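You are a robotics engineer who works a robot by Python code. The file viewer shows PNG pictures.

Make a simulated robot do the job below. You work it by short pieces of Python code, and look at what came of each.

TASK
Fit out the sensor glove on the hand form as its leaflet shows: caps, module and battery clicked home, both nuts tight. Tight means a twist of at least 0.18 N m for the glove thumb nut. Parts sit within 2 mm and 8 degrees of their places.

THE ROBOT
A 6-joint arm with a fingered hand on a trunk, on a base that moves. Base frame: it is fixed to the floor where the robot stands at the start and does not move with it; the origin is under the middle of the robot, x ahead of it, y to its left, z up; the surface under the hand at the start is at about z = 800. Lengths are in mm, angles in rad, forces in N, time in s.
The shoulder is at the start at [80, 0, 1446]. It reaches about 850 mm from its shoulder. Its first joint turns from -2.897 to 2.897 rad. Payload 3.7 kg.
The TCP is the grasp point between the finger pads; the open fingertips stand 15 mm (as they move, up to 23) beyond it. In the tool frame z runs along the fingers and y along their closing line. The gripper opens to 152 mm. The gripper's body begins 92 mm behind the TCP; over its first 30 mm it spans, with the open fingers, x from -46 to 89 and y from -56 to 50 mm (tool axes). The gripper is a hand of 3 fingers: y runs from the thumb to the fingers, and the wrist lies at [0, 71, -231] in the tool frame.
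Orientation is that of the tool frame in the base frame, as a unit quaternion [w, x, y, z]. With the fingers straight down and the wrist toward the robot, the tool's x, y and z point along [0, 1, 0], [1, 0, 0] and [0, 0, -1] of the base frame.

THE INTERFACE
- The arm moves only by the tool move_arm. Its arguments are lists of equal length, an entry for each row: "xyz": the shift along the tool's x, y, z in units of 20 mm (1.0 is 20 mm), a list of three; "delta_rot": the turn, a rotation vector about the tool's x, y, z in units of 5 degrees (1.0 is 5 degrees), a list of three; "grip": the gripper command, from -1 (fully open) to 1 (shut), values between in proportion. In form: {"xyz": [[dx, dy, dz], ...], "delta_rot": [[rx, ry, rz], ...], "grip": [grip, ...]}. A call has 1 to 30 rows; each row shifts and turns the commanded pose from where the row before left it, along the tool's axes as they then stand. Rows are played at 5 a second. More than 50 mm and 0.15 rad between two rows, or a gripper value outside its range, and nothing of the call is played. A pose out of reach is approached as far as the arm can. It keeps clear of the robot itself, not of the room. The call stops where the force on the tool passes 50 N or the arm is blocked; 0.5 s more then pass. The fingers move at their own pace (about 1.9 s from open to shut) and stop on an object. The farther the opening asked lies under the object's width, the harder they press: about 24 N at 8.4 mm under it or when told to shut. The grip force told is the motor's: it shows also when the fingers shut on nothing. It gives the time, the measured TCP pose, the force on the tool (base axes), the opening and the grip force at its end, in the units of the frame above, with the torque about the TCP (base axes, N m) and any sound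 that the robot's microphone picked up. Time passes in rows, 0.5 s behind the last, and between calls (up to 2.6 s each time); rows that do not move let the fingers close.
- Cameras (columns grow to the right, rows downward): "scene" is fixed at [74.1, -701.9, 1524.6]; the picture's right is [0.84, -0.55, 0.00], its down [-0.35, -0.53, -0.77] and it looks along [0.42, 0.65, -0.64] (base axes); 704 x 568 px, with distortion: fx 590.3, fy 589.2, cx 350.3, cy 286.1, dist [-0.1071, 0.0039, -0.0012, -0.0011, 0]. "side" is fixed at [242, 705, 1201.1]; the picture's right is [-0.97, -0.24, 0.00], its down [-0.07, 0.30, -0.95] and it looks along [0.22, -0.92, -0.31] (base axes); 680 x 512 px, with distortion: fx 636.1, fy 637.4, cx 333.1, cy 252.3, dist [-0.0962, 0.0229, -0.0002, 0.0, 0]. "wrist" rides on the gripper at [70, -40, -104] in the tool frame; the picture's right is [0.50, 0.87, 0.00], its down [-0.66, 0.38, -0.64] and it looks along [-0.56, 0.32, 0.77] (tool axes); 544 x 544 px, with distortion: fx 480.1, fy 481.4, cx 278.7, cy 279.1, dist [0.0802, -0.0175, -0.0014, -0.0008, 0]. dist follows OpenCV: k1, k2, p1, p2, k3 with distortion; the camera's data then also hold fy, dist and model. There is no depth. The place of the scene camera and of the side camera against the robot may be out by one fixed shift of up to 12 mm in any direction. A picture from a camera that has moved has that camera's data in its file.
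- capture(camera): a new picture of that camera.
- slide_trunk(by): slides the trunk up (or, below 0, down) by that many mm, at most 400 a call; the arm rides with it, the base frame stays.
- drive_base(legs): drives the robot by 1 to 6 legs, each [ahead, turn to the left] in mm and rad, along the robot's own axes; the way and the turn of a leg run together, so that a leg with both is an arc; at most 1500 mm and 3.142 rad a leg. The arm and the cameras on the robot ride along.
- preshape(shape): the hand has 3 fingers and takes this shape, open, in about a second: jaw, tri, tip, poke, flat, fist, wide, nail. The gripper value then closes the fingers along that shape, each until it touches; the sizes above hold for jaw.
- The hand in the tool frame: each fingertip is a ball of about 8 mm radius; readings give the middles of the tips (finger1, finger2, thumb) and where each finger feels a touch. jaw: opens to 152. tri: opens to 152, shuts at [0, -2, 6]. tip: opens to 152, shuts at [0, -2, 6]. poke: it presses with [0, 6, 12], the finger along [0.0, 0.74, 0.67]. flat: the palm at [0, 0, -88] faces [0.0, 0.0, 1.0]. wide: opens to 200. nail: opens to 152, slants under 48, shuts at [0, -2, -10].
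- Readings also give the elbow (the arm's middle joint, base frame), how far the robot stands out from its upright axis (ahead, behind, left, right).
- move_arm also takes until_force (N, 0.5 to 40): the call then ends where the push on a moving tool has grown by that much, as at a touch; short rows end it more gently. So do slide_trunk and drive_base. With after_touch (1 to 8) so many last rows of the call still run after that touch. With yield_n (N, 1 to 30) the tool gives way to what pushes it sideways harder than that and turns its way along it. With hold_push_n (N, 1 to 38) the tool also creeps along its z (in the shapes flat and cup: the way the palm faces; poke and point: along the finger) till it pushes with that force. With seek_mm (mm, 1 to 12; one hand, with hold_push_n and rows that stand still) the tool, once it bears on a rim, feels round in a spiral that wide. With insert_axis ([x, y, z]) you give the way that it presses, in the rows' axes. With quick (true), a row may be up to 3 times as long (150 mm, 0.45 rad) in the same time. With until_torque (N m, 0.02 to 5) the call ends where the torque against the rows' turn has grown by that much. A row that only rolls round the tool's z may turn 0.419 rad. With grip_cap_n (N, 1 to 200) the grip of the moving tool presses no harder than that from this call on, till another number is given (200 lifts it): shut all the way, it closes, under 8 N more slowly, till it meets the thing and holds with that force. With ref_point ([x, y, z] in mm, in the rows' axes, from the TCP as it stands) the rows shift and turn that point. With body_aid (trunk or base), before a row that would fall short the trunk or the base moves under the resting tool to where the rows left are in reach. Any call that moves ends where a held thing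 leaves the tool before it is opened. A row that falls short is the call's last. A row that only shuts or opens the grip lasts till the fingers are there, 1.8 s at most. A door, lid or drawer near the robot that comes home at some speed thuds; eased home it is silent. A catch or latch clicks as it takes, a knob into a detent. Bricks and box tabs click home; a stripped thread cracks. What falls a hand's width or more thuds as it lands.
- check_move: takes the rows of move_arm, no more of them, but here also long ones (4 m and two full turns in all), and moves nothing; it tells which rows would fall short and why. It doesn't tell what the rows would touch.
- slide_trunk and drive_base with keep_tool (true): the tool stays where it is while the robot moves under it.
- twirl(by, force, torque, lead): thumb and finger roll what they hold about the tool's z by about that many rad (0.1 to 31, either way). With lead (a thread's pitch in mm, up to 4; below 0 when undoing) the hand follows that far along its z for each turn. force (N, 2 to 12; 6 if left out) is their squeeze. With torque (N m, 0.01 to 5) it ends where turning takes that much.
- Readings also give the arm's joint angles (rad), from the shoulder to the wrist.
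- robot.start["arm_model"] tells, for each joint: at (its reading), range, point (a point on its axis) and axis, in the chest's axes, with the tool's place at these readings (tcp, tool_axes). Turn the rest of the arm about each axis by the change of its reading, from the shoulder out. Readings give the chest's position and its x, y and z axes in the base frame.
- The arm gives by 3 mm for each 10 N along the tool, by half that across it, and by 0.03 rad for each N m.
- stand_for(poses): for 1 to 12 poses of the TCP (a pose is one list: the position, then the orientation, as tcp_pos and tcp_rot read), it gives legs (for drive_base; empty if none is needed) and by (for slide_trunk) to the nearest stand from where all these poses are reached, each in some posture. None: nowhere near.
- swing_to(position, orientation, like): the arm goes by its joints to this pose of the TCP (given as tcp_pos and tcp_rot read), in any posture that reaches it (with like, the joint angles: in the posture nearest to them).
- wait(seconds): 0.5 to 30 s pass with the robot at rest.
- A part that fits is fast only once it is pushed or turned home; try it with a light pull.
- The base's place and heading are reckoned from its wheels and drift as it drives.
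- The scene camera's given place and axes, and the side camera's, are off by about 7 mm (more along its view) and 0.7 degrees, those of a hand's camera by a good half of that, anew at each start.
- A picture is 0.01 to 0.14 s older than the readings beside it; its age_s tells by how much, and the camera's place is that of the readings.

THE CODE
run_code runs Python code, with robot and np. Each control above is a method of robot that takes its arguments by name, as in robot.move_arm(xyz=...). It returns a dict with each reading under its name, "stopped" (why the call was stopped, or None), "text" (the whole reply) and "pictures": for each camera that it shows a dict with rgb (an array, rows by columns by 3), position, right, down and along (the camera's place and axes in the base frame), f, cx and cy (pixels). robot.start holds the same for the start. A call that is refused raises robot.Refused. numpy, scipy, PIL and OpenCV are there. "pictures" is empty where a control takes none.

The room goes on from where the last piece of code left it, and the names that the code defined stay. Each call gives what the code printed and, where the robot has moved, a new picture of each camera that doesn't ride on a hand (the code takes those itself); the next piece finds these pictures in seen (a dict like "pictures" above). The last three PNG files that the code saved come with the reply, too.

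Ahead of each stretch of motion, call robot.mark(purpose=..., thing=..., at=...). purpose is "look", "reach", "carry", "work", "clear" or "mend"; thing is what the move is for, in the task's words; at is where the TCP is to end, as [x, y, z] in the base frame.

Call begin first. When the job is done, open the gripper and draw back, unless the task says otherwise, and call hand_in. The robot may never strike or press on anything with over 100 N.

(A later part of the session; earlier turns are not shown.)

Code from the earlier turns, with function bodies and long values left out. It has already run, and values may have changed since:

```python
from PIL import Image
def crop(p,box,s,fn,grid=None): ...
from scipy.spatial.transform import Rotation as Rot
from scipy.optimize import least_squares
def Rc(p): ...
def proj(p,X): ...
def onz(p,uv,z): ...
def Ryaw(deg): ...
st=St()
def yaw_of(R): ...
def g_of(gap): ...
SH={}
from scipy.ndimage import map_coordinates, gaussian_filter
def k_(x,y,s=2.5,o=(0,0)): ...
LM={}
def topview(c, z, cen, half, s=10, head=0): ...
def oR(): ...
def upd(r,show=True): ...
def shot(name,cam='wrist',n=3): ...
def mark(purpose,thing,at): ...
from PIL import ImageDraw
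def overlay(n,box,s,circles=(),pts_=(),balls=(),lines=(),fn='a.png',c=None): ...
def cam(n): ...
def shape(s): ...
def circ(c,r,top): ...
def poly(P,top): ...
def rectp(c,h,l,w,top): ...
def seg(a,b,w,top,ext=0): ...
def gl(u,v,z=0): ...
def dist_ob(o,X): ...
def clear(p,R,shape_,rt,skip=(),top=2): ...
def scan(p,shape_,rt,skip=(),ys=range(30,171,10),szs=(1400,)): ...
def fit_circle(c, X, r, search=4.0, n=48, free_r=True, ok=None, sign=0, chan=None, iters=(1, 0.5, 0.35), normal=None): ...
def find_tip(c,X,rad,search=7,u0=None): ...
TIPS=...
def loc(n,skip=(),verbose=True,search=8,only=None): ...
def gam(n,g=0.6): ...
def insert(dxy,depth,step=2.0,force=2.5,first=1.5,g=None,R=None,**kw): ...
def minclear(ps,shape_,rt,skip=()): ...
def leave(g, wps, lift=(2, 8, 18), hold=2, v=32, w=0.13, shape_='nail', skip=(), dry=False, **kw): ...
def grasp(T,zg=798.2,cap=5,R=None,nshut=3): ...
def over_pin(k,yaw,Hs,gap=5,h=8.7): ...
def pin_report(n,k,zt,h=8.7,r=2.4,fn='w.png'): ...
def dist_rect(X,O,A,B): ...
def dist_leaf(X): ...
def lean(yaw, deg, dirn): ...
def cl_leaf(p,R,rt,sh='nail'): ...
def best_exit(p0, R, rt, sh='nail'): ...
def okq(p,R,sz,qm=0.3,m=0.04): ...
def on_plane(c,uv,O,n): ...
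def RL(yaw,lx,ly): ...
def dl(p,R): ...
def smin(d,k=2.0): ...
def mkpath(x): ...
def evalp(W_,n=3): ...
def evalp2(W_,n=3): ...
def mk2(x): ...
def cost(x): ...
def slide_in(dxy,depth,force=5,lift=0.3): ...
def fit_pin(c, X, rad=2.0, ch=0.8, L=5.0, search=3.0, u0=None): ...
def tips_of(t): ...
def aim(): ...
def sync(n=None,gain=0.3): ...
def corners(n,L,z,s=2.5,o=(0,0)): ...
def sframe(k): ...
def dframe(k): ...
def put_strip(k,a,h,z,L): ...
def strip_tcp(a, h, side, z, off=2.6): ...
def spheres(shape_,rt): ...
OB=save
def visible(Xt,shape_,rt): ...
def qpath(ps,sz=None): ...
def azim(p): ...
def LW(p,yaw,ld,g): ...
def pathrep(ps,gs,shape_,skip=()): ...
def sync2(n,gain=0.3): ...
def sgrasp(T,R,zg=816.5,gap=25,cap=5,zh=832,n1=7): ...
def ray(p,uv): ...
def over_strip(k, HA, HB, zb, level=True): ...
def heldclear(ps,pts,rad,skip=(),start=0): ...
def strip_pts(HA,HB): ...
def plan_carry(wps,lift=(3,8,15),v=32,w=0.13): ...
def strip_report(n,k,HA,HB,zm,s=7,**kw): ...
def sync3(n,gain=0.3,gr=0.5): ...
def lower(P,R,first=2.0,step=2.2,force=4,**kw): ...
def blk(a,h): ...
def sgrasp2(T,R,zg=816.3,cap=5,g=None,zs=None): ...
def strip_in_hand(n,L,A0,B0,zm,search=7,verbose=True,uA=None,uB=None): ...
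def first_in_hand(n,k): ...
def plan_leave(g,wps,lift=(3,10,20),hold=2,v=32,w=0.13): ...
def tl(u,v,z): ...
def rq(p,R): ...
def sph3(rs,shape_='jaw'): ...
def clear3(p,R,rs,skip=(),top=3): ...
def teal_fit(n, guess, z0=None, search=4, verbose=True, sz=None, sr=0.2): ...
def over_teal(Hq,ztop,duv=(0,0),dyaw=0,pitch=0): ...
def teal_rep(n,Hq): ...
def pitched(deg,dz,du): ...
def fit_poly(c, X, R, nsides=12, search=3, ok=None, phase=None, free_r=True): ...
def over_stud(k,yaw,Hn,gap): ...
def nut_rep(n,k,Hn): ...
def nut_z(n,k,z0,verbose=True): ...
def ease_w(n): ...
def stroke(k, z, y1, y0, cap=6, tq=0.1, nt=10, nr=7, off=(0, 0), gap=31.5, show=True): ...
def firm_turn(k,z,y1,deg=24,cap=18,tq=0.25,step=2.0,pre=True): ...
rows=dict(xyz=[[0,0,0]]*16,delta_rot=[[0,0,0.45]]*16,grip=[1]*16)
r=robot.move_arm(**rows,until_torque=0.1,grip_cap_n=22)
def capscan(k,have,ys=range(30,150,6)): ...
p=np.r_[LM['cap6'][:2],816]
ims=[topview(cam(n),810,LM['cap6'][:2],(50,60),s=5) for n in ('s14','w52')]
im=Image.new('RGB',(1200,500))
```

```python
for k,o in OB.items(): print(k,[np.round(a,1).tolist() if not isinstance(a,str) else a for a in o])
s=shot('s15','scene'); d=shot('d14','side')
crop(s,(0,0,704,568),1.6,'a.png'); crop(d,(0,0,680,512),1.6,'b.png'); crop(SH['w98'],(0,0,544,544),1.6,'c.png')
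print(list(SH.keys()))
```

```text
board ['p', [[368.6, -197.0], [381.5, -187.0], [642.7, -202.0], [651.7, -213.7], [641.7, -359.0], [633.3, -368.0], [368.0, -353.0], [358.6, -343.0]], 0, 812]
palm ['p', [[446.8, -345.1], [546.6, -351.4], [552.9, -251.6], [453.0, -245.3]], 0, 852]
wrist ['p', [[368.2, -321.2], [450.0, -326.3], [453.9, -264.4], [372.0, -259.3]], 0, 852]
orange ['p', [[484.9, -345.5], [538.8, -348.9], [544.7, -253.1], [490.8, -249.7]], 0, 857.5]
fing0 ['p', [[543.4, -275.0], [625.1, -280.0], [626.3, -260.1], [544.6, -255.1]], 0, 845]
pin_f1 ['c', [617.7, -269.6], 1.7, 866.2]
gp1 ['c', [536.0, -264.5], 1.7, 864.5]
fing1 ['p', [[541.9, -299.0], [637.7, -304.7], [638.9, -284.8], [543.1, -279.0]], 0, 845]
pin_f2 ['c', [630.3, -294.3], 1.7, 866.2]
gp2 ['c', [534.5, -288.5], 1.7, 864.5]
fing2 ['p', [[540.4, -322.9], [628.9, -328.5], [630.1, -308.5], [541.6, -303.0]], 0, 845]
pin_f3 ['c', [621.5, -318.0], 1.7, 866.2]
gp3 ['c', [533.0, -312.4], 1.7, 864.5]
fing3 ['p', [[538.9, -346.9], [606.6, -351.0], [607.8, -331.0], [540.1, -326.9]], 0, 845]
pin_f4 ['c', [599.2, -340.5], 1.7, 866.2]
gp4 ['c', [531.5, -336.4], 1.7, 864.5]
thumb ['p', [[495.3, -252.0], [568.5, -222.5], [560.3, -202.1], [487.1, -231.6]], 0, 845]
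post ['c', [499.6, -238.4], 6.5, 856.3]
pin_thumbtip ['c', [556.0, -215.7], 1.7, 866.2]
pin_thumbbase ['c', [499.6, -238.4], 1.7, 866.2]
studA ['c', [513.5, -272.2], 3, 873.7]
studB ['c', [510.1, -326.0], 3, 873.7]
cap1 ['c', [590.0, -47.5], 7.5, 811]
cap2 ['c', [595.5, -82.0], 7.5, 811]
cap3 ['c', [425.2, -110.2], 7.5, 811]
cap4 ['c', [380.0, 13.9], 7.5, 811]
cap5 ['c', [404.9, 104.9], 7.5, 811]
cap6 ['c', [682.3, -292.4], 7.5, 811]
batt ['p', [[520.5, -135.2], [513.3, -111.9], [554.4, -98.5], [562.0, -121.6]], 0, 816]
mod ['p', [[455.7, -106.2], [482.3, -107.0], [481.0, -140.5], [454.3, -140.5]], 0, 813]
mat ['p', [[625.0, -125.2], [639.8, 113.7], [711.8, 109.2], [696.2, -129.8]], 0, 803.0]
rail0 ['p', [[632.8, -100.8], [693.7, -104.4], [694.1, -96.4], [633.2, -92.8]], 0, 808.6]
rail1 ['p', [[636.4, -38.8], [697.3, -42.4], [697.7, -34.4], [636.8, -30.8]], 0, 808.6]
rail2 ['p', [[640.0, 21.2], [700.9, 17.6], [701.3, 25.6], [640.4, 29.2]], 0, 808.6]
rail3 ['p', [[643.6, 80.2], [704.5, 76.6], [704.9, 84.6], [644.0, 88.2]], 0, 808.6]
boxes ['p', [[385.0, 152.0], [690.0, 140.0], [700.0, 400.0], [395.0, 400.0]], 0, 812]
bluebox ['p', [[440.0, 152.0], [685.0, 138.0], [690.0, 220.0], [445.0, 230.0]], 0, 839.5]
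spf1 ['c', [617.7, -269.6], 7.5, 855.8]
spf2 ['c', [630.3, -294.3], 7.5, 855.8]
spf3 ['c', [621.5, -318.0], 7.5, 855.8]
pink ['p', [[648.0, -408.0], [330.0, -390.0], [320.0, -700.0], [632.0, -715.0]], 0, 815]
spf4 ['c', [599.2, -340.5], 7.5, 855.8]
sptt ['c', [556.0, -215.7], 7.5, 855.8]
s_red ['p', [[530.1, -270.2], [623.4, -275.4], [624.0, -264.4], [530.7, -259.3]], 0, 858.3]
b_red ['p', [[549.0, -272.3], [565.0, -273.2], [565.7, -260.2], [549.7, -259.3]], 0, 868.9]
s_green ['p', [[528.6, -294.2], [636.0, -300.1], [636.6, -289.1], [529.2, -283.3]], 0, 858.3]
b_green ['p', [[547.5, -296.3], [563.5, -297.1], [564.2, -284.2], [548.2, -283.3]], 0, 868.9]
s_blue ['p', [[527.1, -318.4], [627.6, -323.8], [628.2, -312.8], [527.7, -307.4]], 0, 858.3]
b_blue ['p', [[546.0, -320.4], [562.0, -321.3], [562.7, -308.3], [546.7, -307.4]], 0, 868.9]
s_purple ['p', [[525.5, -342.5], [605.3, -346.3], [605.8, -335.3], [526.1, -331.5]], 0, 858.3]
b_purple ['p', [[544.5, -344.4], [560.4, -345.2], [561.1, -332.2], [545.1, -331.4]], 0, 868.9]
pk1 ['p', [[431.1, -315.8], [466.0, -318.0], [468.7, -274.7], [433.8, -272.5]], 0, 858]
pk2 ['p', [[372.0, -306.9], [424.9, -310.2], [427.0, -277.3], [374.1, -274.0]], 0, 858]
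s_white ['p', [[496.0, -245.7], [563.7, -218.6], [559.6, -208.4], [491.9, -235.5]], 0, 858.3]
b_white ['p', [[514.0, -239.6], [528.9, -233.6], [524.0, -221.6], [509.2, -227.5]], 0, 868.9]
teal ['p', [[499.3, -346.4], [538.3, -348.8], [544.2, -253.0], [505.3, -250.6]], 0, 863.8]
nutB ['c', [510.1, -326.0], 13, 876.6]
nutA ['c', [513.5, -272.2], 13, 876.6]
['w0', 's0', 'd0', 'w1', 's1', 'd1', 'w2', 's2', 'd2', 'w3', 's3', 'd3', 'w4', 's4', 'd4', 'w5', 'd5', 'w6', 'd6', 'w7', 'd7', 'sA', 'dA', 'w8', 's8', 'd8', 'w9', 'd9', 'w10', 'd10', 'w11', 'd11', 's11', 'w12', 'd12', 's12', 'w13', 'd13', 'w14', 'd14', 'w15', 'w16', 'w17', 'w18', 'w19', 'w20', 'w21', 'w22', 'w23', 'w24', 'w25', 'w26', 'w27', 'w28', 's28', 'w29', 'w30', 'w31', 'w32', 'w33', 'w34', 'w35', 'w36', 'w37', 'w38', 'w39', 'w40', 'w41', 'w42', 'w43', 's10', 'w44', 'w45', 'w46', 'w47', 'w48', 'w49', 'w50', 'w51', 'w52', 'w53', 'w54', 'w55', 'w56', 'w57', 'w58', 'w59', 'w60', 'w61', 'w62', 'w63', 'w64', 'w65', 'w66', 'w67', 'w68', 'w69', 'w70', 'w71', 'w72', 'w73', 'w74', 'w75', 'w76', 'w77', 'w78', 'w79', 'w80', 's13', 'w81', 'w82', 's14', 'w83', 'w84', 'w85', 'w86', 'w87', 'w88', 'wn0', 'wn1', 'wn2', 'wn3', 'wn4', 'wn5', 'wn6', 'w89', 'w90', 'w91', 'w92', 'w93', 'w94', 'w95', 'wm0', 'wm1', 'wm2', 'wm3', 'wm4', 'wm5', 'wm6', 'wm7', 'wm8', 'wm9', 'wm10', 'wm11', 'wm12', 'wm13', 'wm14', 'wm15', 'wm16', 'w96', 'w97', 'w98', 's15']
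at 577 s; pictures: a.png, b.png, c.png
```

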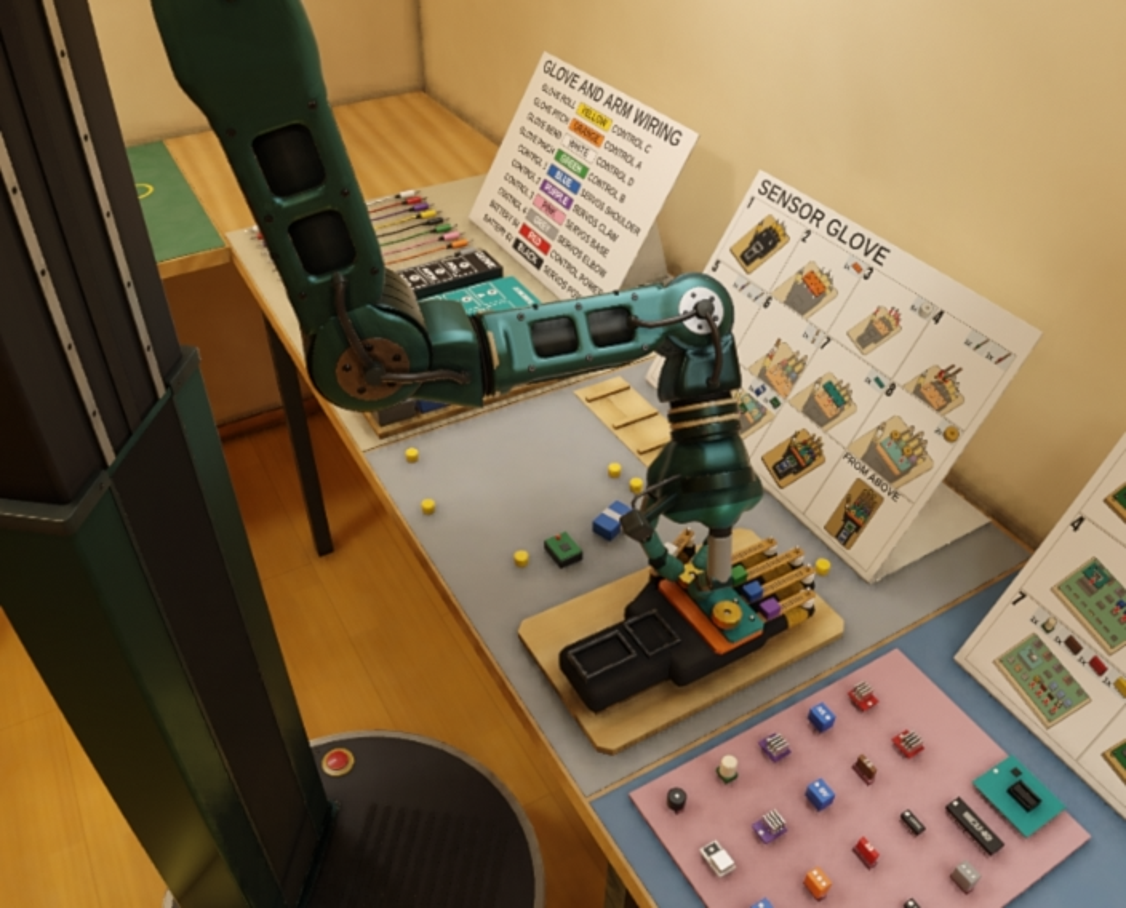

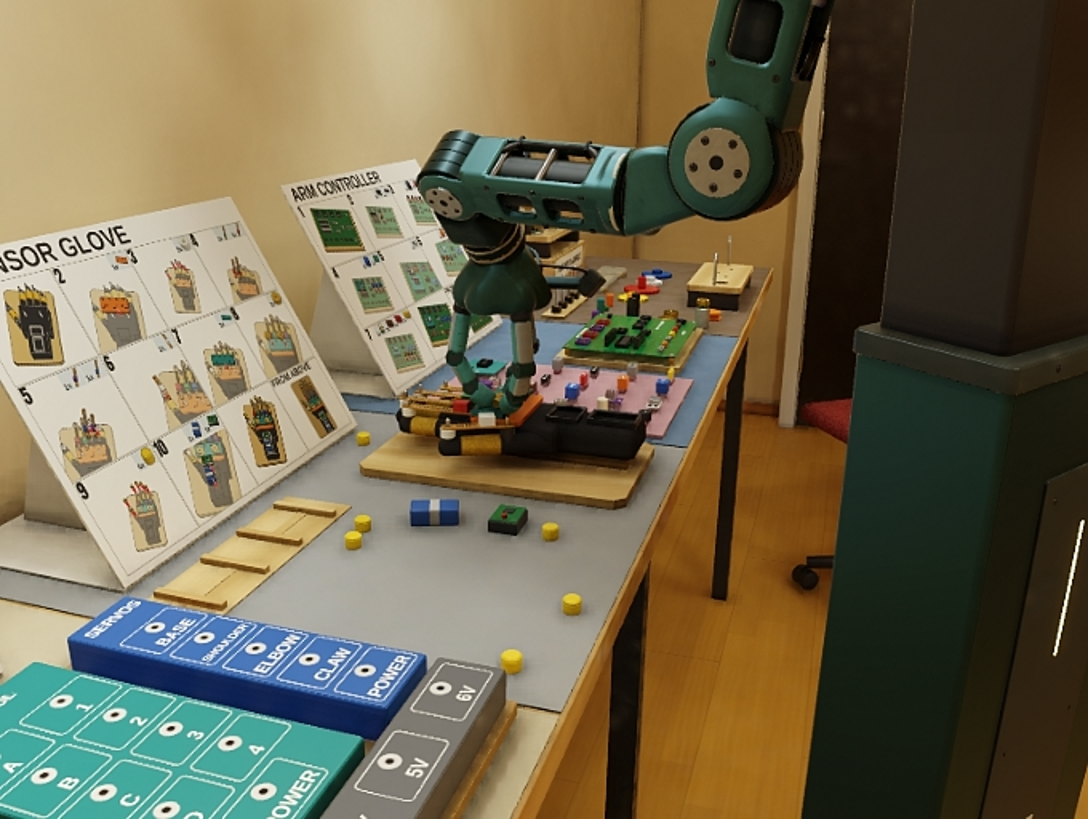

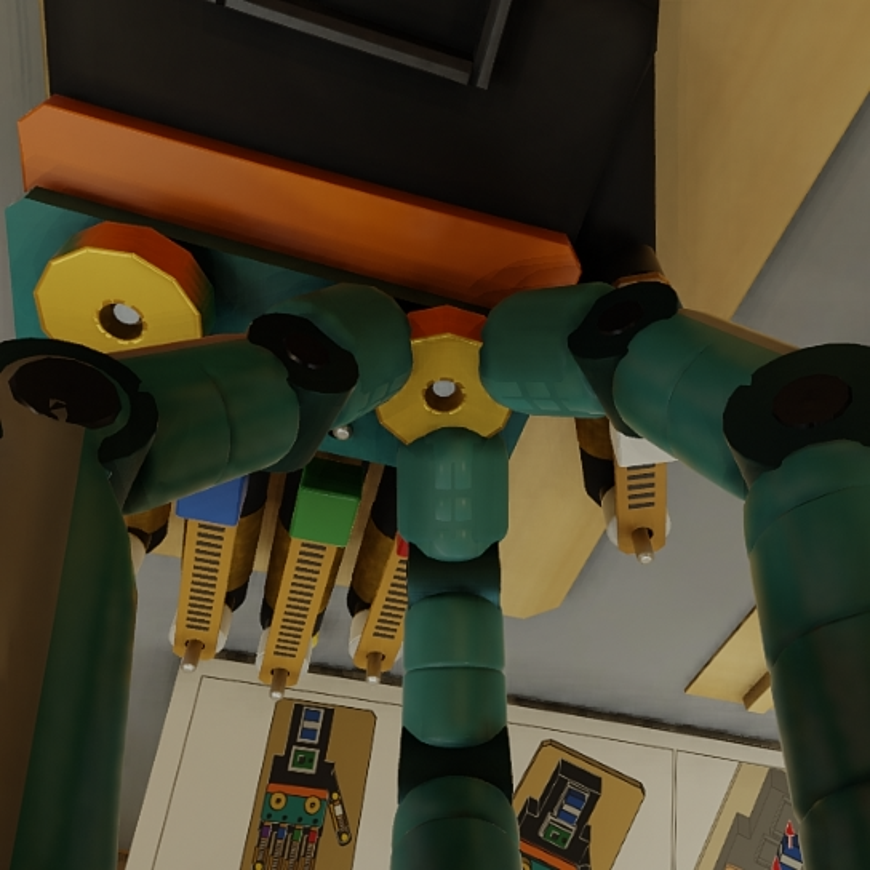

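```python
best=[]
for n,p in SH.items():
    if p['cam']!='wrist': continue
    try: c=cam(n)
    except Exception: continue
    for k in ['cap1','cap2','cap3','cap4','cap5','cap6']:
        X=LM[k]; dep=(X-c['position'])@Rc(c)[:,2]
        if dep<40: continue
        u=proj(c,X)[0]
        if u.min()>25 and u.max()<520: best.append((k,round(dep),n,u.round().tolist()))
for k in ['cap1','cap2','cap3','cap4','cap5','cap6']: print(k,sorted([b[1:] for b in best if b[0]==k])[:6])
ims=[]
for k in ['cap1','cap2','cap3','cap4','cap5','cap6']:
    for dep,n,u in sorted([b[1:] for b in best if b[0]==k])[:3]:
        ims.append(Image.fromarray(SH[n]['rgb']).crop((u[0]-40,u[1]-40,u[0]+40,u[1]+40)).resize((240,240),Image.BICUBIC))
W=Image.new('RGB',(240*6,240*3))
for i,im in enumerate(ims): W.paste(im,(240*(i//3),240*(i%3)))
W.save('a.png')
st.cR=SH['w98']['eR'].copy(); sync('w98'); print(st.cp,yaw_of(st.cR),st.g)
C2=np.array([595.1,-81.5,810]); 
for y in (96,100,104,108,112):
    print(y,clear(np.r_[C2[:2],816],Ryaw(y),'jaw',8+11,skip=('cap2',),top=3),okq(np.r_[C2[:2],816],Ryaw(y),1477),qpath([(np.r_[C2[:2],816],Ryaw(y)),(np.r_[C2[:2],850],Ryaw(y))]).round(2))
```

```text
cap1 [(105, 'w61', [337.0, 32.0]), (129, 'w71', [517.0, 181.0]), (130, 'w72', [516.0, 179.0]), (137, 'w74', [431.0, 220.0]), (137, 'w75', [431.0, 220.0]), (137, 'w76', [430.0, 220.0])]
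cap2 [(111, 'w61', [484.0, 76.0]), (113, 'w71', [449.0, 81.0]), (113, 'w72', [448.0, 80.0]), (119, 'w74', [369.0, 123.0]), (119, 'w75', [369.0, 123.0]), (119, 'w76', [368.0, 124.0])]
cap3 [(71, 'w3', [291.0, 190.0]), (93, 'w27', [389.0, 218.0]), (136, 'w29', [96.0, 301.0]), (141, 'w32', [371.0, 256.0]), (149, 'w41', [425.0, 370.0]), (160, 'w40', [403.0, 339.0])]
cap4 [(92, 'w71', [515.0, 201.0]), (92, 'w72', [505.0, 203.0]), (108, 'w18', [160.0, 286.0]), (147, 'w46', [105.0, 277.0]), (167, 'w45', [114.0, 230.0]), (282, 'w82', [491.0, 463.0])]
cap5 [(144, 'w90', [432.0, 235.0]), (153, 'w91', [492.0, 145.0])]
cap6 [(185, 'w21', [174.0, 263.0]), (185, 'w22', [174.0, 263.0]), (200, 'w20', [183.0, 235.0]), (202, 'w17', [204.0, 319.0]), (208, 'w27', [291.0, 316.0]), (214, 'w16', [210.0, 295.0])]
seen-aim [ 0.16 -0.11  0.69]
[ 514.36 -270.53  879.06] 72.49064445934614 1.0
96 [(7.7, 'mat'), (11.8, 'cap1'), (19.4, 'rail1')] True [[-0.99  0.3   0.    0.95 -0.69 -1.44 -1.23  0.    0.57]
 [-0.99  0.25  0.    1.16 -0.69 -1.57 -1.34  0.    0.44]]
100 [(8.5, 'mat'), (12.1, 'cap1'), (18.7, 'rail1')] True [[-0.99  0.28  0.    0.98 -0.7  -1.41 -1.29  0.    0.6 ]
 [-0.99  0.24  0.    1.19 -0.69 -1.53 -1.4   0.    0.48]]
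104 [(9.4, 'mat'), (10.7, 'cap1'), (17.8, 'batt')] True [[-0.99  0.26  0.    1.01 -0.71 -1.37 -1.35  0.    0.64]
 [-0.99  0.22  0.    1.21 -0.7  -1.49 -1.45  0.    0.52]]
108 [(9.3, 'cap1'), (10.5, 'mat'), (16.0, 'batt')] True [[-0.99  0.25  0.    1.04 -0.72 -1.33 -1.41  0.    0.67]
 [-0.99  0.2   0.    1.24 -0.7  -1.45 -1.51  0.    0.56]]
112 [(7.9, 'cap1'), (11.6, 'mat'), (14.0, 'batt')] True [[-0.99  0.23  0.    1.07 -0.73 -1.29 -1.47  0.    0.71]
 [-0.99  0.19  0.    1.26 -0.7  -1.41 -1.57  0.    0.6 ]]
at 577 s; pictures: scene, side, a.png
```

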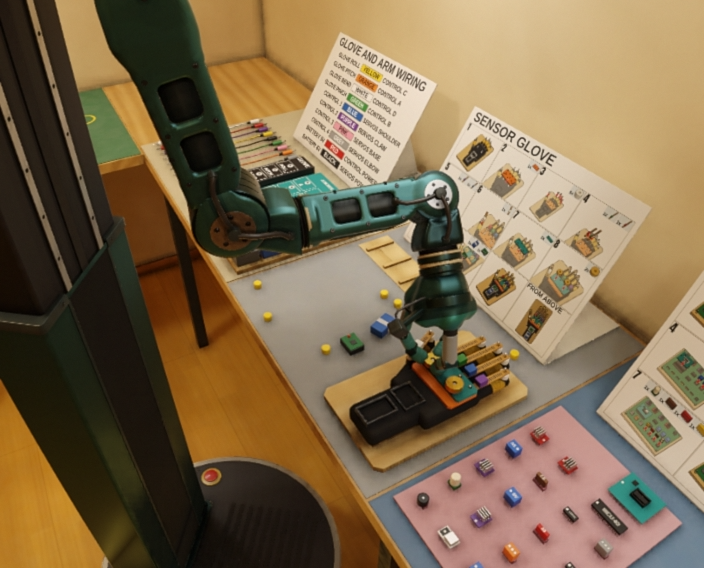

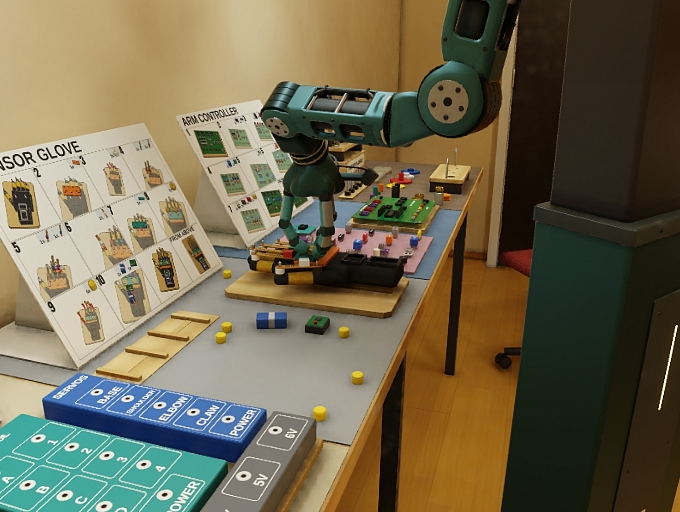

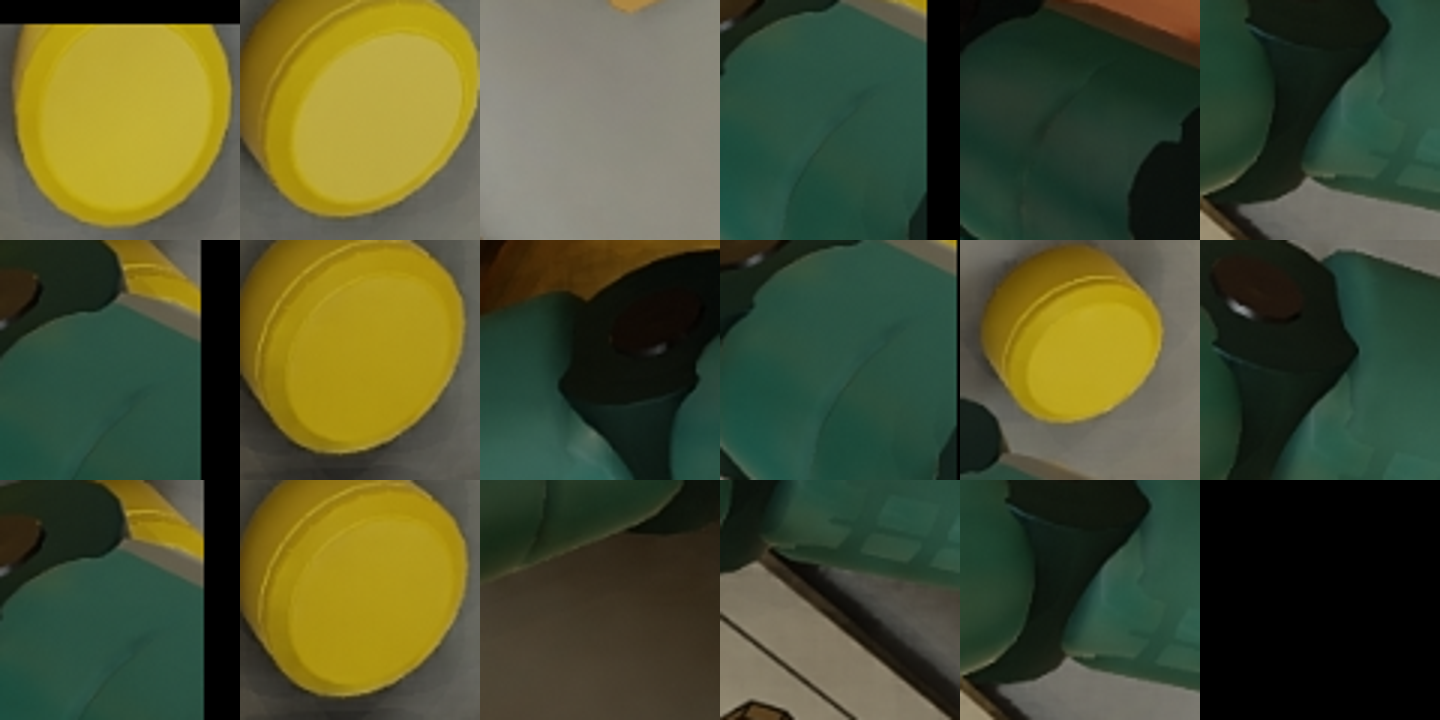

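```python
C2=np.array([595.1,-81.5,810]); 
mark('reach','cap',np.r_[C2[:2],842])
wps=[((555,-185,912),Ryaw(86),g_of(26)),((590,-95,872),Ryaw(98),g_of(22)),(np.r_[C2[:2],842],Ryaw(100),g_of(22))]
r=leave(g_of(32),wps,shape_='jaw',lift=(3,10,20),skip=('nutA','studA','teal','gp1','gp2'),grip_cap_n=6)
w=shot('w99'); loc('w99'); crop(w,(0,0,544,544),1.8,'a.png')
```

```text
15 every row is in reach ((1.1, 'b_red'), 0)
t 581.7 p [597.09 -82.85 842.65] yaw 99.47 tilt [0.09 0.35] | rd-cmd [ 1.71 -1.18  0.9 ] fk-cmd [ 2.28 -1.53  0.39] dR [ 0.09  0.35 -0.53]
   F [-0.3, 0.2, 0.4] M [0.0, 0.01, -0.01] gap 21.5 ff 0.1 stop None q [-0.986, 0.255, 0.0, 1.133, -0.693, -1.504, -1.368] trunk 1476.4
   tips [[16.3, 9.6, 6.7], [-16.7, 10.0, 6.7], [0.0, -18.3, 5.4]]
no landmarks
at 582 s; pictures: scene, side, a.png
```

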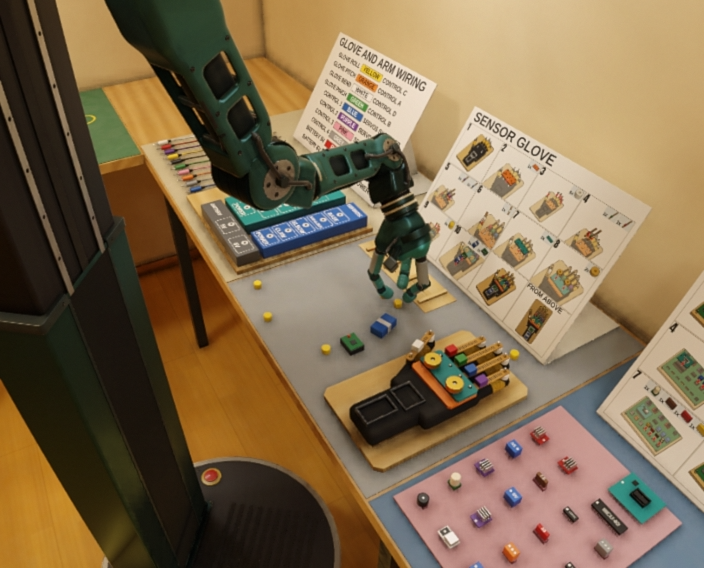

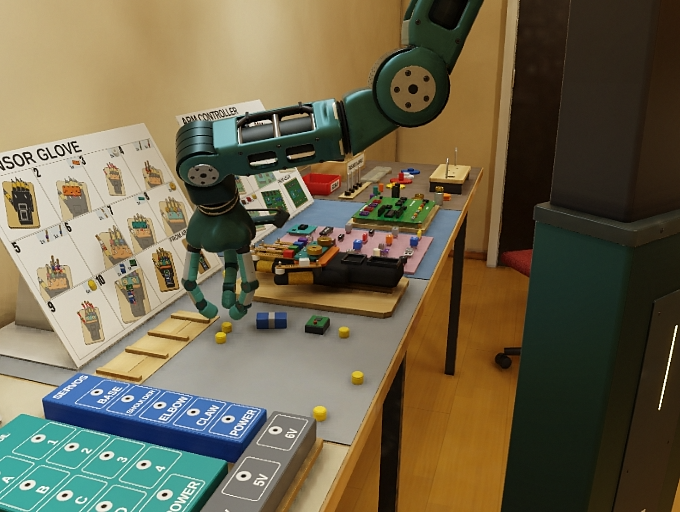

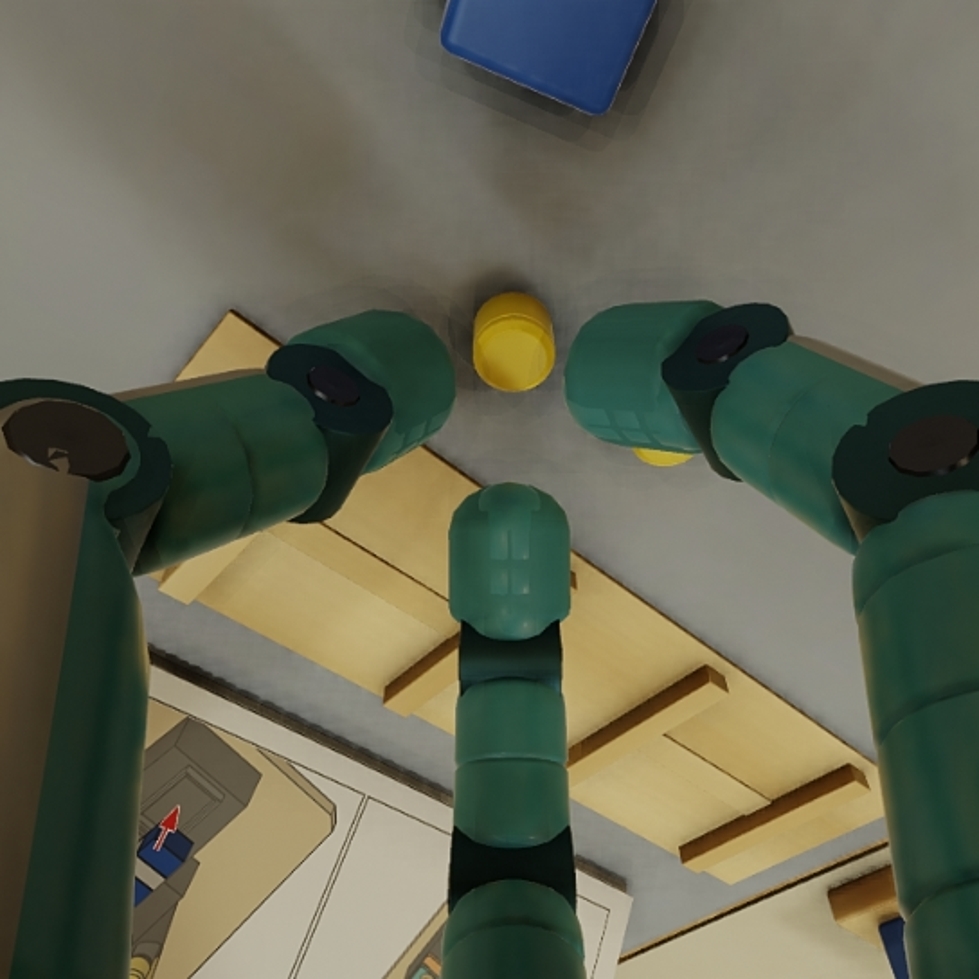

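```python
def fit_cap(c,X,r=6.0,search=5,verbose=True,normal=None):
    best=None
    for d in [(0,0),(1.2,0),(-1.2,0),(0,1.2),(0,-1.2)]:
        f=fit_circle(c,np.array(X,float)+[d[0],d[1],0],r,search=search*0.5,chan=(-0.1,-0.2,-1.0),normal=normal)
        if f is not None and (best is None or f[3]>best[3]): best=f
    if verbose: print('cap',best[1].round(2),'r %.2f sup %.2f'%(best[2],best[3]))
    return best
c=cam('w99'); X0=onz(c,k_(514,352,1.8),810); print(X0)
f=fit_cap(c,np.ravel(X0))
overlay('w99',(240,140,330,230),10,circles=[(f[1],f[2]),(f[1]-[0,0,1.5],7.5),(f[1]-[0,0,10],7.5)])
```

```text
[595.42 -82.38 810.  ]
cap [596.45 -81.3  810.  ] r 5.74 sup 0.48
at 582 s; pictures: a.png
```

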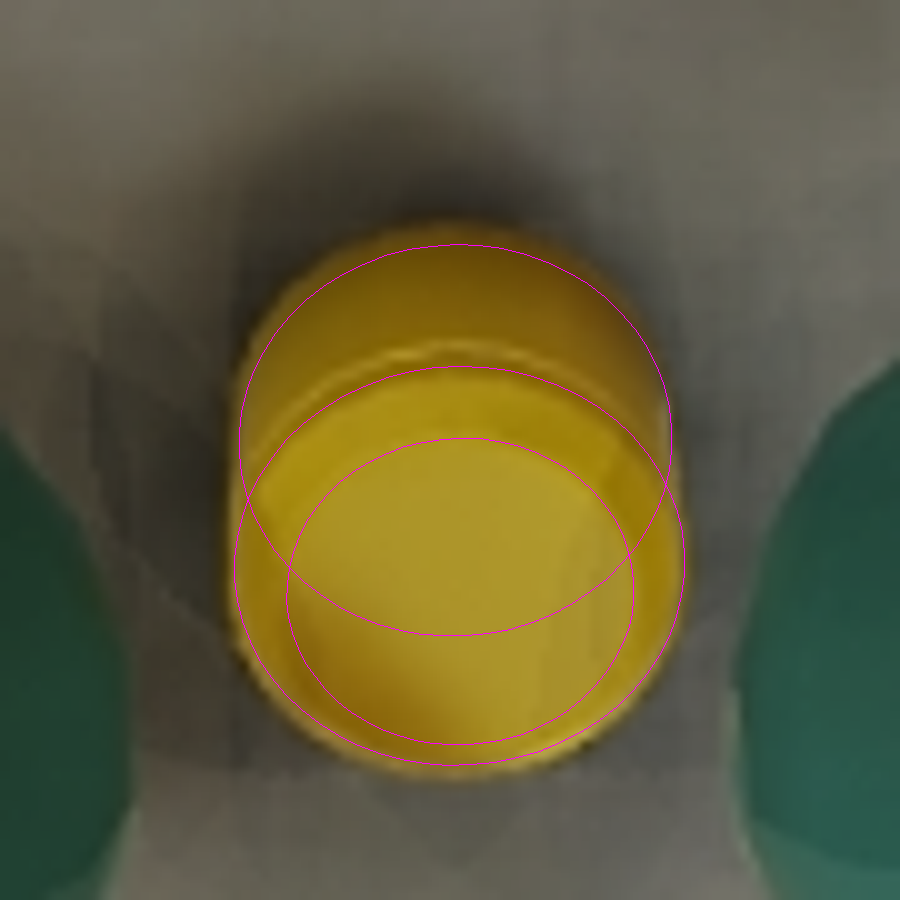

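```python
from scipy.spatial import ConvexHull
CAPG=dict(r=7.5,rt=6.0,h=10.0,hs=8.5)
def cap_pts(X,Rm=np.eye(3),G=None,n=96):
    # X: middle of the top face; Rm[:,2] = up
    G=G or CAPG; a=np.linspace(0,2*np.pi,n,endpoint=False); E=np.c_[np.cos(a),np.sin(a),0*a]
    P=np.r_[G['rt']*E,G['r']*E+[0,0,G['hs']-G['h']],G['r']*E+[0,0,-G['h']]]
    return np.array(X)+P@Rm.T
def outline(c,P,n=90):
    uv=proj(c,P); h=ConvexHull(uv); V=uv[h.vertices]; V=np.r_[V,V[:1]]; s=np.r_[0,np.cumsum(np.linalg.norm(np.diff(V,axis=0),axis=1))]
    t=np.linspace(0,s[-1],n,endpoint=False); Q=np.c_[np.interp(t,s,V[:,0]),np.interp(t,s,V[:,1])]
    tg=np.roll(Q,-1,0)-np.roll(Q,1,0); N=np.c_[tg[:,1],-tg[:,0]]; N/=np.linalg.norm(N,axis=1,keepdims=True); N*=np.sign(((Q-Q.mean(0))*N).sum(1))[:,None]
    return Q,N
def hull_sd(c,P,Q):
    uv=proj(c,P); h=ConvexHull(uv); return (Q@h.equations[:,:2].T+h.equations[:,2]).max(1)
def cap_edges(c,P,search,nogreen=True):
    img=c['rgb'].astype(float); Q,N=outline(c,P); s=np.arange(-search-3,search+3.01,0.25); Pp=Q[:,None,:]+s[None,:,None]*N[:,None,:]
    V=np.stack([map_coordinates(img[...,i],[Pp[...,1],Pp[...,0]],order=1,mode='nearest') for i in range(3)],-1)
    Y=(V[...,0]+V[...,1])/2-V[...,2]; Y=gaussian_filter(Y,(0,2))
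    G_=-(Y[:,4:]-Y[:,:-4]); sm=s[2:-2]; G_[:,np.abs(sm)>search]=-1e9; j=np.clip(G_.argmax(1),9,len(sm)-10); ii=np.arange(len(Q))
    y0,y1,y2=G_[ii,j-1],G_[ii,j],G_[ii,j+1]; ok=(y0>-1e8)&(y2>-1e8)&(y1>6); off=sm[j]+0.25*np.clip(0.5*(y0-y2)/(y0-2*y1+y2-1e-9),-1,1)
    out=V[ii,np.minimum(j+2+10,len(s)-1)]
    if nogreen: ok&=~((out[:,1]>out[:,0]*1.25))
    ok&=(Q.min(1)>4)&(Q.max(1)<img.shape[1]-5)
    return (Q+off[:,None]*N)[ok]
def fit_cap(c,X,Rm=np.eye(3),search=(7,3,2),free=(1,1,0),tilt=0,verbose=True,nogreen=True):
    X=np.array(X,float).copy(); Rm=Rm.copy(); x=np.zeros(6)
    for s_ in search:
        Q=cap_edges(c,cap_pts(X,Rm),s_,nogreen)
        def m(x): return cap_pts(X+x[:3],Rot.from_rotvec([x[3]/10,x[4]/10,0]).as_matrix()@Rm)
        f=lambda x:np.r_[hull_sd(c,m(x),Q)-x[5],x[:3]*np.where(np.array(free)>0,0.01,100),x[3:5]*(0.5 if tilt else 100),x[5]*2]
        r=least_squares(f,np.zeros(6),loss='cauchy',f_scale=0.4,diff_step=None,x_scale=1.0); X=X+r.x[:3]; Rm=Rot.from_rotvec([r.x[3]/10,r.x[4]/10,0]).as_matrix()@Rm
    e=r.fun[:len(Q)]
    if verbose: print('cap top',X.round(2),'up',Rm[:,2].round(3),'n',len(Q),'good',(np.abs(e)<0.6).sum(),'rms %.2f'%np.sqrt(np.mean(np.minimum(e*e,1))),'grow px %.2f'%r.x[5])
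    return X,Rm,Q
def show_cap(n,X,Rm=np.eye(3),Q=None,c=None,fn='a.png',half=45,extra=()):
    c=c or cam(n); u=proj(c,np.array(X)-4*Rm[:,2])[0].round().astype(int); box=(u[0]-half,u[1]-half,u[0]+half,u[1]+half); s=800/(2*half)
    P=cap_pts(X,Rm); im=overlay(n,box,s,lines=[P[:96],P[96:192],P[192:]]+list(extra),fn=None,c=c); d=ImageDraw.Draw(im)
    if Q is not None:
        for q in Q: x,y=(q+0.5-np.array(box[:2]))*s; d.ellipse([x-2,y-2,x+2,y+2],fill=(255,0,0))
    if fn: im.save(fn)
    return im
X,Rm,Q=fit_cap(cam('w99'),[595.6,-82.1,810]); show_cap('w99',X,Rm,Q)
for n,k in [('w61','cap2'),('w71','cap2'),('w74','cap2'),('w90','cap5')]:
    X2,R2,Q2=fit_cap(cam(n),LM[k])
show_cap('w71',*fit_cap(cam('w71'),LM['cap2']),fn='b.png',half=60)
```

```text
cap top [596.46 -81.52 810.  ] up [-0. -0.  1.] n 90 good 65 rms 0.55 grow px 0.94
cap top [596.03 -82.72 809.98] up [0. 0. 1.] n 86 good 61 rms 0.56 grow px 1.45
cap top [595.06 -82.07 809.98] up [-0.  0.  1.] n 90 good 60 rms 0.58 grow px 0.83
cap top [594.76 -81.16 809.98] up [0. 0. 1.] n 81 good 61 rms 0.50 grow px 0.54
cap top [399.49  94.7  810.02] up [-0.  0.  1.] n 2 good 2 rms 0.00 grow px 0.00
cap top [595.06 -82.07 809.98] up [-0.  0.  1.] n 90 good 60 rms 0.58 grow px 0.83
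at 582 s; pictures: a.png, b.png
```

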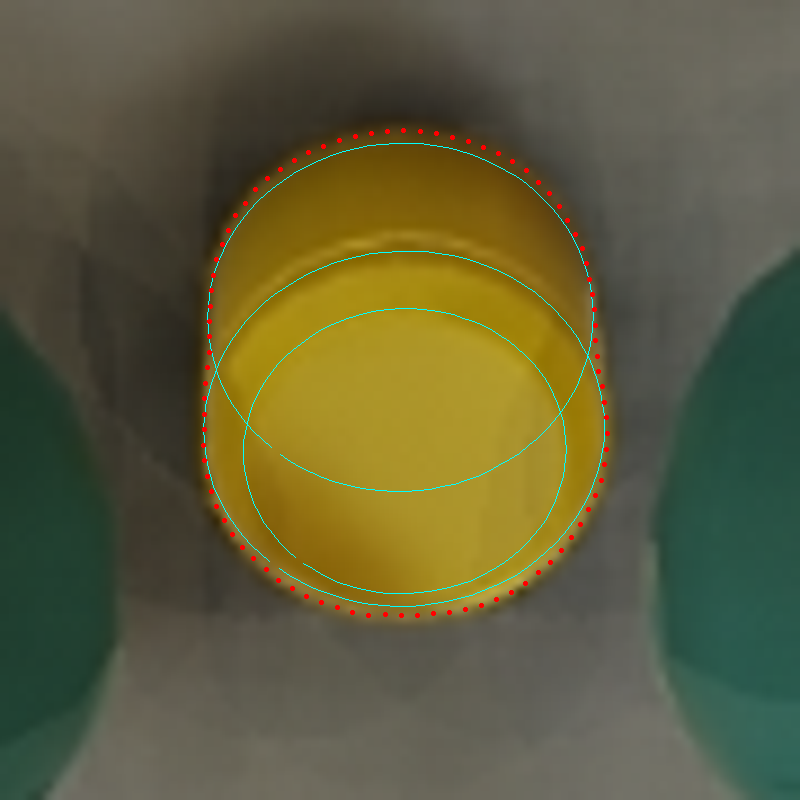

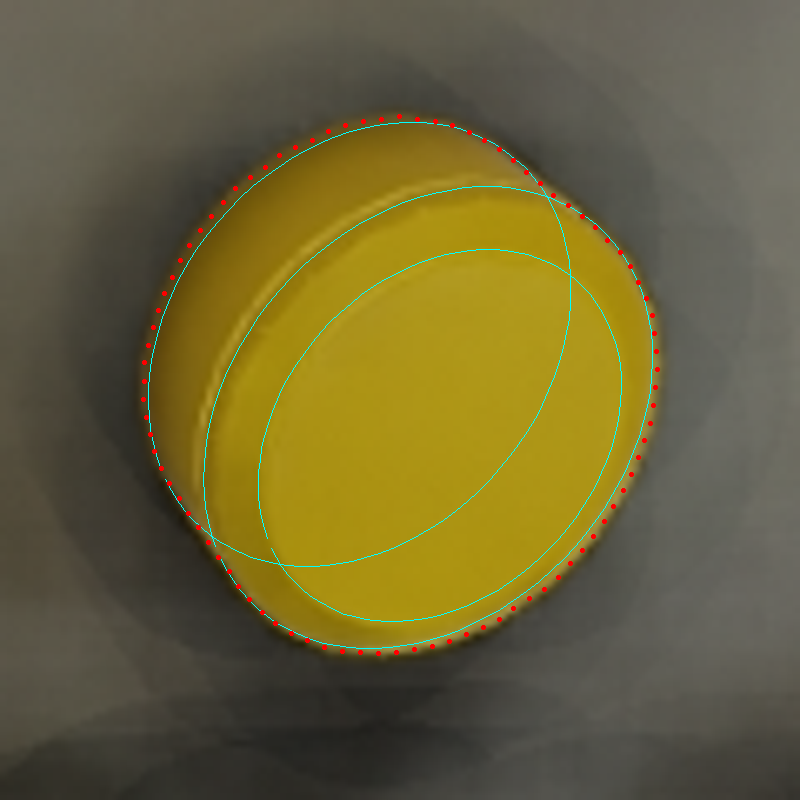

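```python
vs=[('w99','cap2'),('w61','cap2'),('w71','cap2'),('w74','cap2'),('w61','cap1')]
D=[]
for n,k in vs:
    X,Rm,Q=fit_cap(cam(n),LM[k] if n!='w99' else [596,-82,810],verbose=False); D.append((cam(n),X,Q))
def f(x):
    G=dict(r=x[0],rt=x[1],h=x[2],hs=x[3]); out=[]
    for i,(c,X,Q) in enumerate(D): out.append(hull_sd(c,cap_pts(np.r_[X[:2]+x[5+2*i:7+2*i],800+x[2]],G=G),Q)-x[4])
    return np.r_[np.concatenate(out),x[4]*3]
r=least_squares(f,np.r_[7.5,6,11,8.5,0,np.zeros(2*len(D))],loss='cauchy',f_scale=0.4); print(r.x.round(2),np.sqrt((r.fun**2).mean()))
G=dict(r=r.x[0],rt=r.x[1],h=r.x[2],hs=r.x[3]); CAPG.update(G)
X,Rm,Q=fit_cap(cam('w99'),[595.6,-82.1,800+G['h']]); show_cap('w99',X,Rm,Q)
show_cap('w71',*fit_cap(cam('w71'),np.r_[LM['cap2'][:2],800+G['h']]),fn='b.png',half=60)
```

```text
[ 7.45  7.35  6.01 10.18  0.03 -0.4  -0.33  0.12  0.49  0.19 -0.42 -0.   -0.66  0.24  0.27] 0.27333203500952996
cap top [596.06 -81.84 806.01] up [-0.  0.  1.] n 90 good 90 rms 0.12 grow px 0.06
cap top [595.21 -82.52 806.01] up [-0. -0.  1.] n 90 good 90 rms 0.10 grow px -0.40
at 582 s; pictures: a.png, b.png
```

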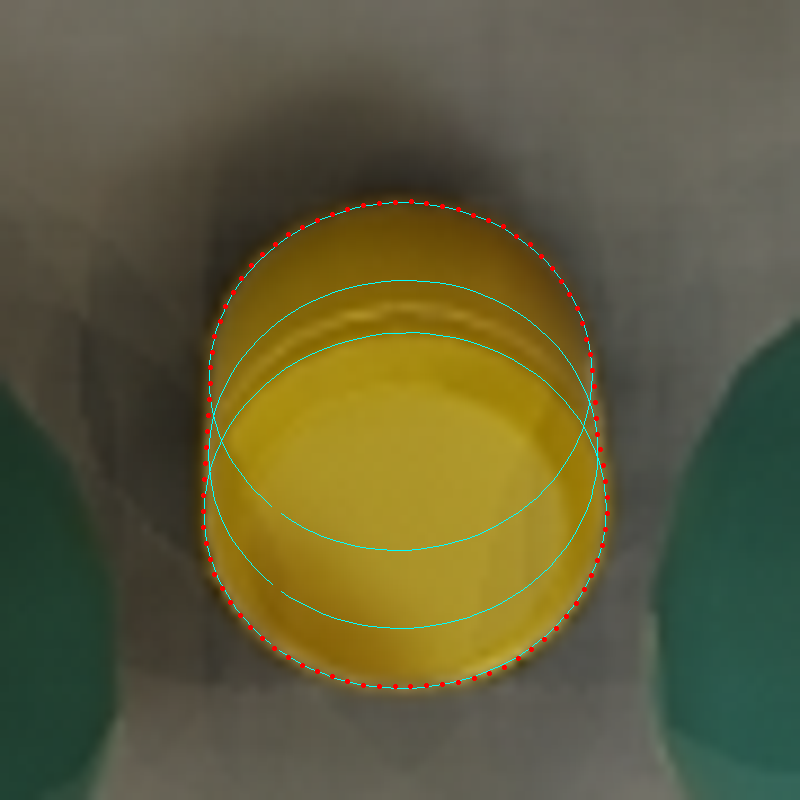

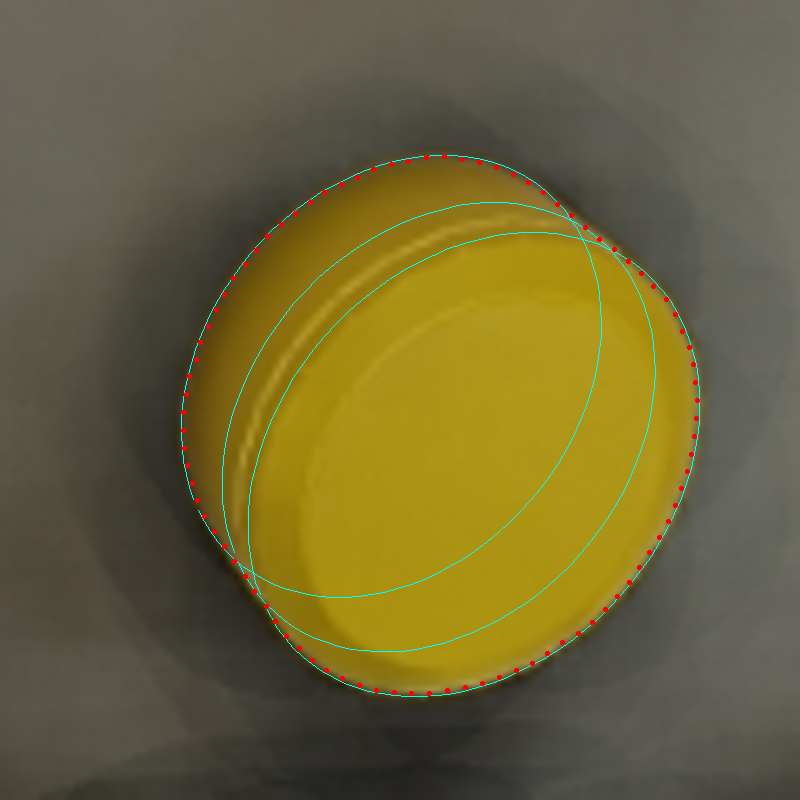

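```python
CAPG.update(r=7.45,rt=7.3,h=10.2,hs=10.0)
T=np.array([595.3,-81.7,810]); mark('reach','cap',np.r_[T[:2],815.8])
r=sgrasp2(T,Ryaw(100),zg=815.8,cap=6,zs=[838,831,824,819.3,816.8,815.8])
w=shot('w100'); crop(w,(150,130,420,400),3.4,'a.png')
X,Rm,Q=fit_cap(cam('w100'),[595.6,-82.1,810.2]); show_cap('w100',X,Rm,Q,fn='b.png',half=60)
```

```text
t 584.9 p [594.94 -83.09 815.94] yaw 99.81 tilt [0.09 0.35] | rd-cmd [-0.51 -2.25  0.2 ] fk-cmd [-0.21 -0.53  0.07] dR [ 0.09  0.35 -0.19]
   F [-0.3, -0.2, 3.6] M [0.0, 0.01, -0.04] gap 11.7 ff 4.3 stop None q [-0.99, 0.288, 0.0, 0.974, -0.703, -1.407, -1.293] trunk 1476.6
   tips [[11.2, 6.6, 5.9], [-11.3, 7.1, 5.8], [0.1, -14.5, 5.5]]
   >> mean force: [-0.09, 0.21, 0.42]
   >> touch: [[6.7, 4.8, 9.3], [-7.2, 3.5, 7.4], [-0.9, -8.1, 6.5]]
cap top [595.22 -83.84 810.2 ] up [-0.  0.  1.] n 23 good 23 rms 0.13 grow px 0.32
at 585 s; pictures: scene, side, a.png, b.png
```

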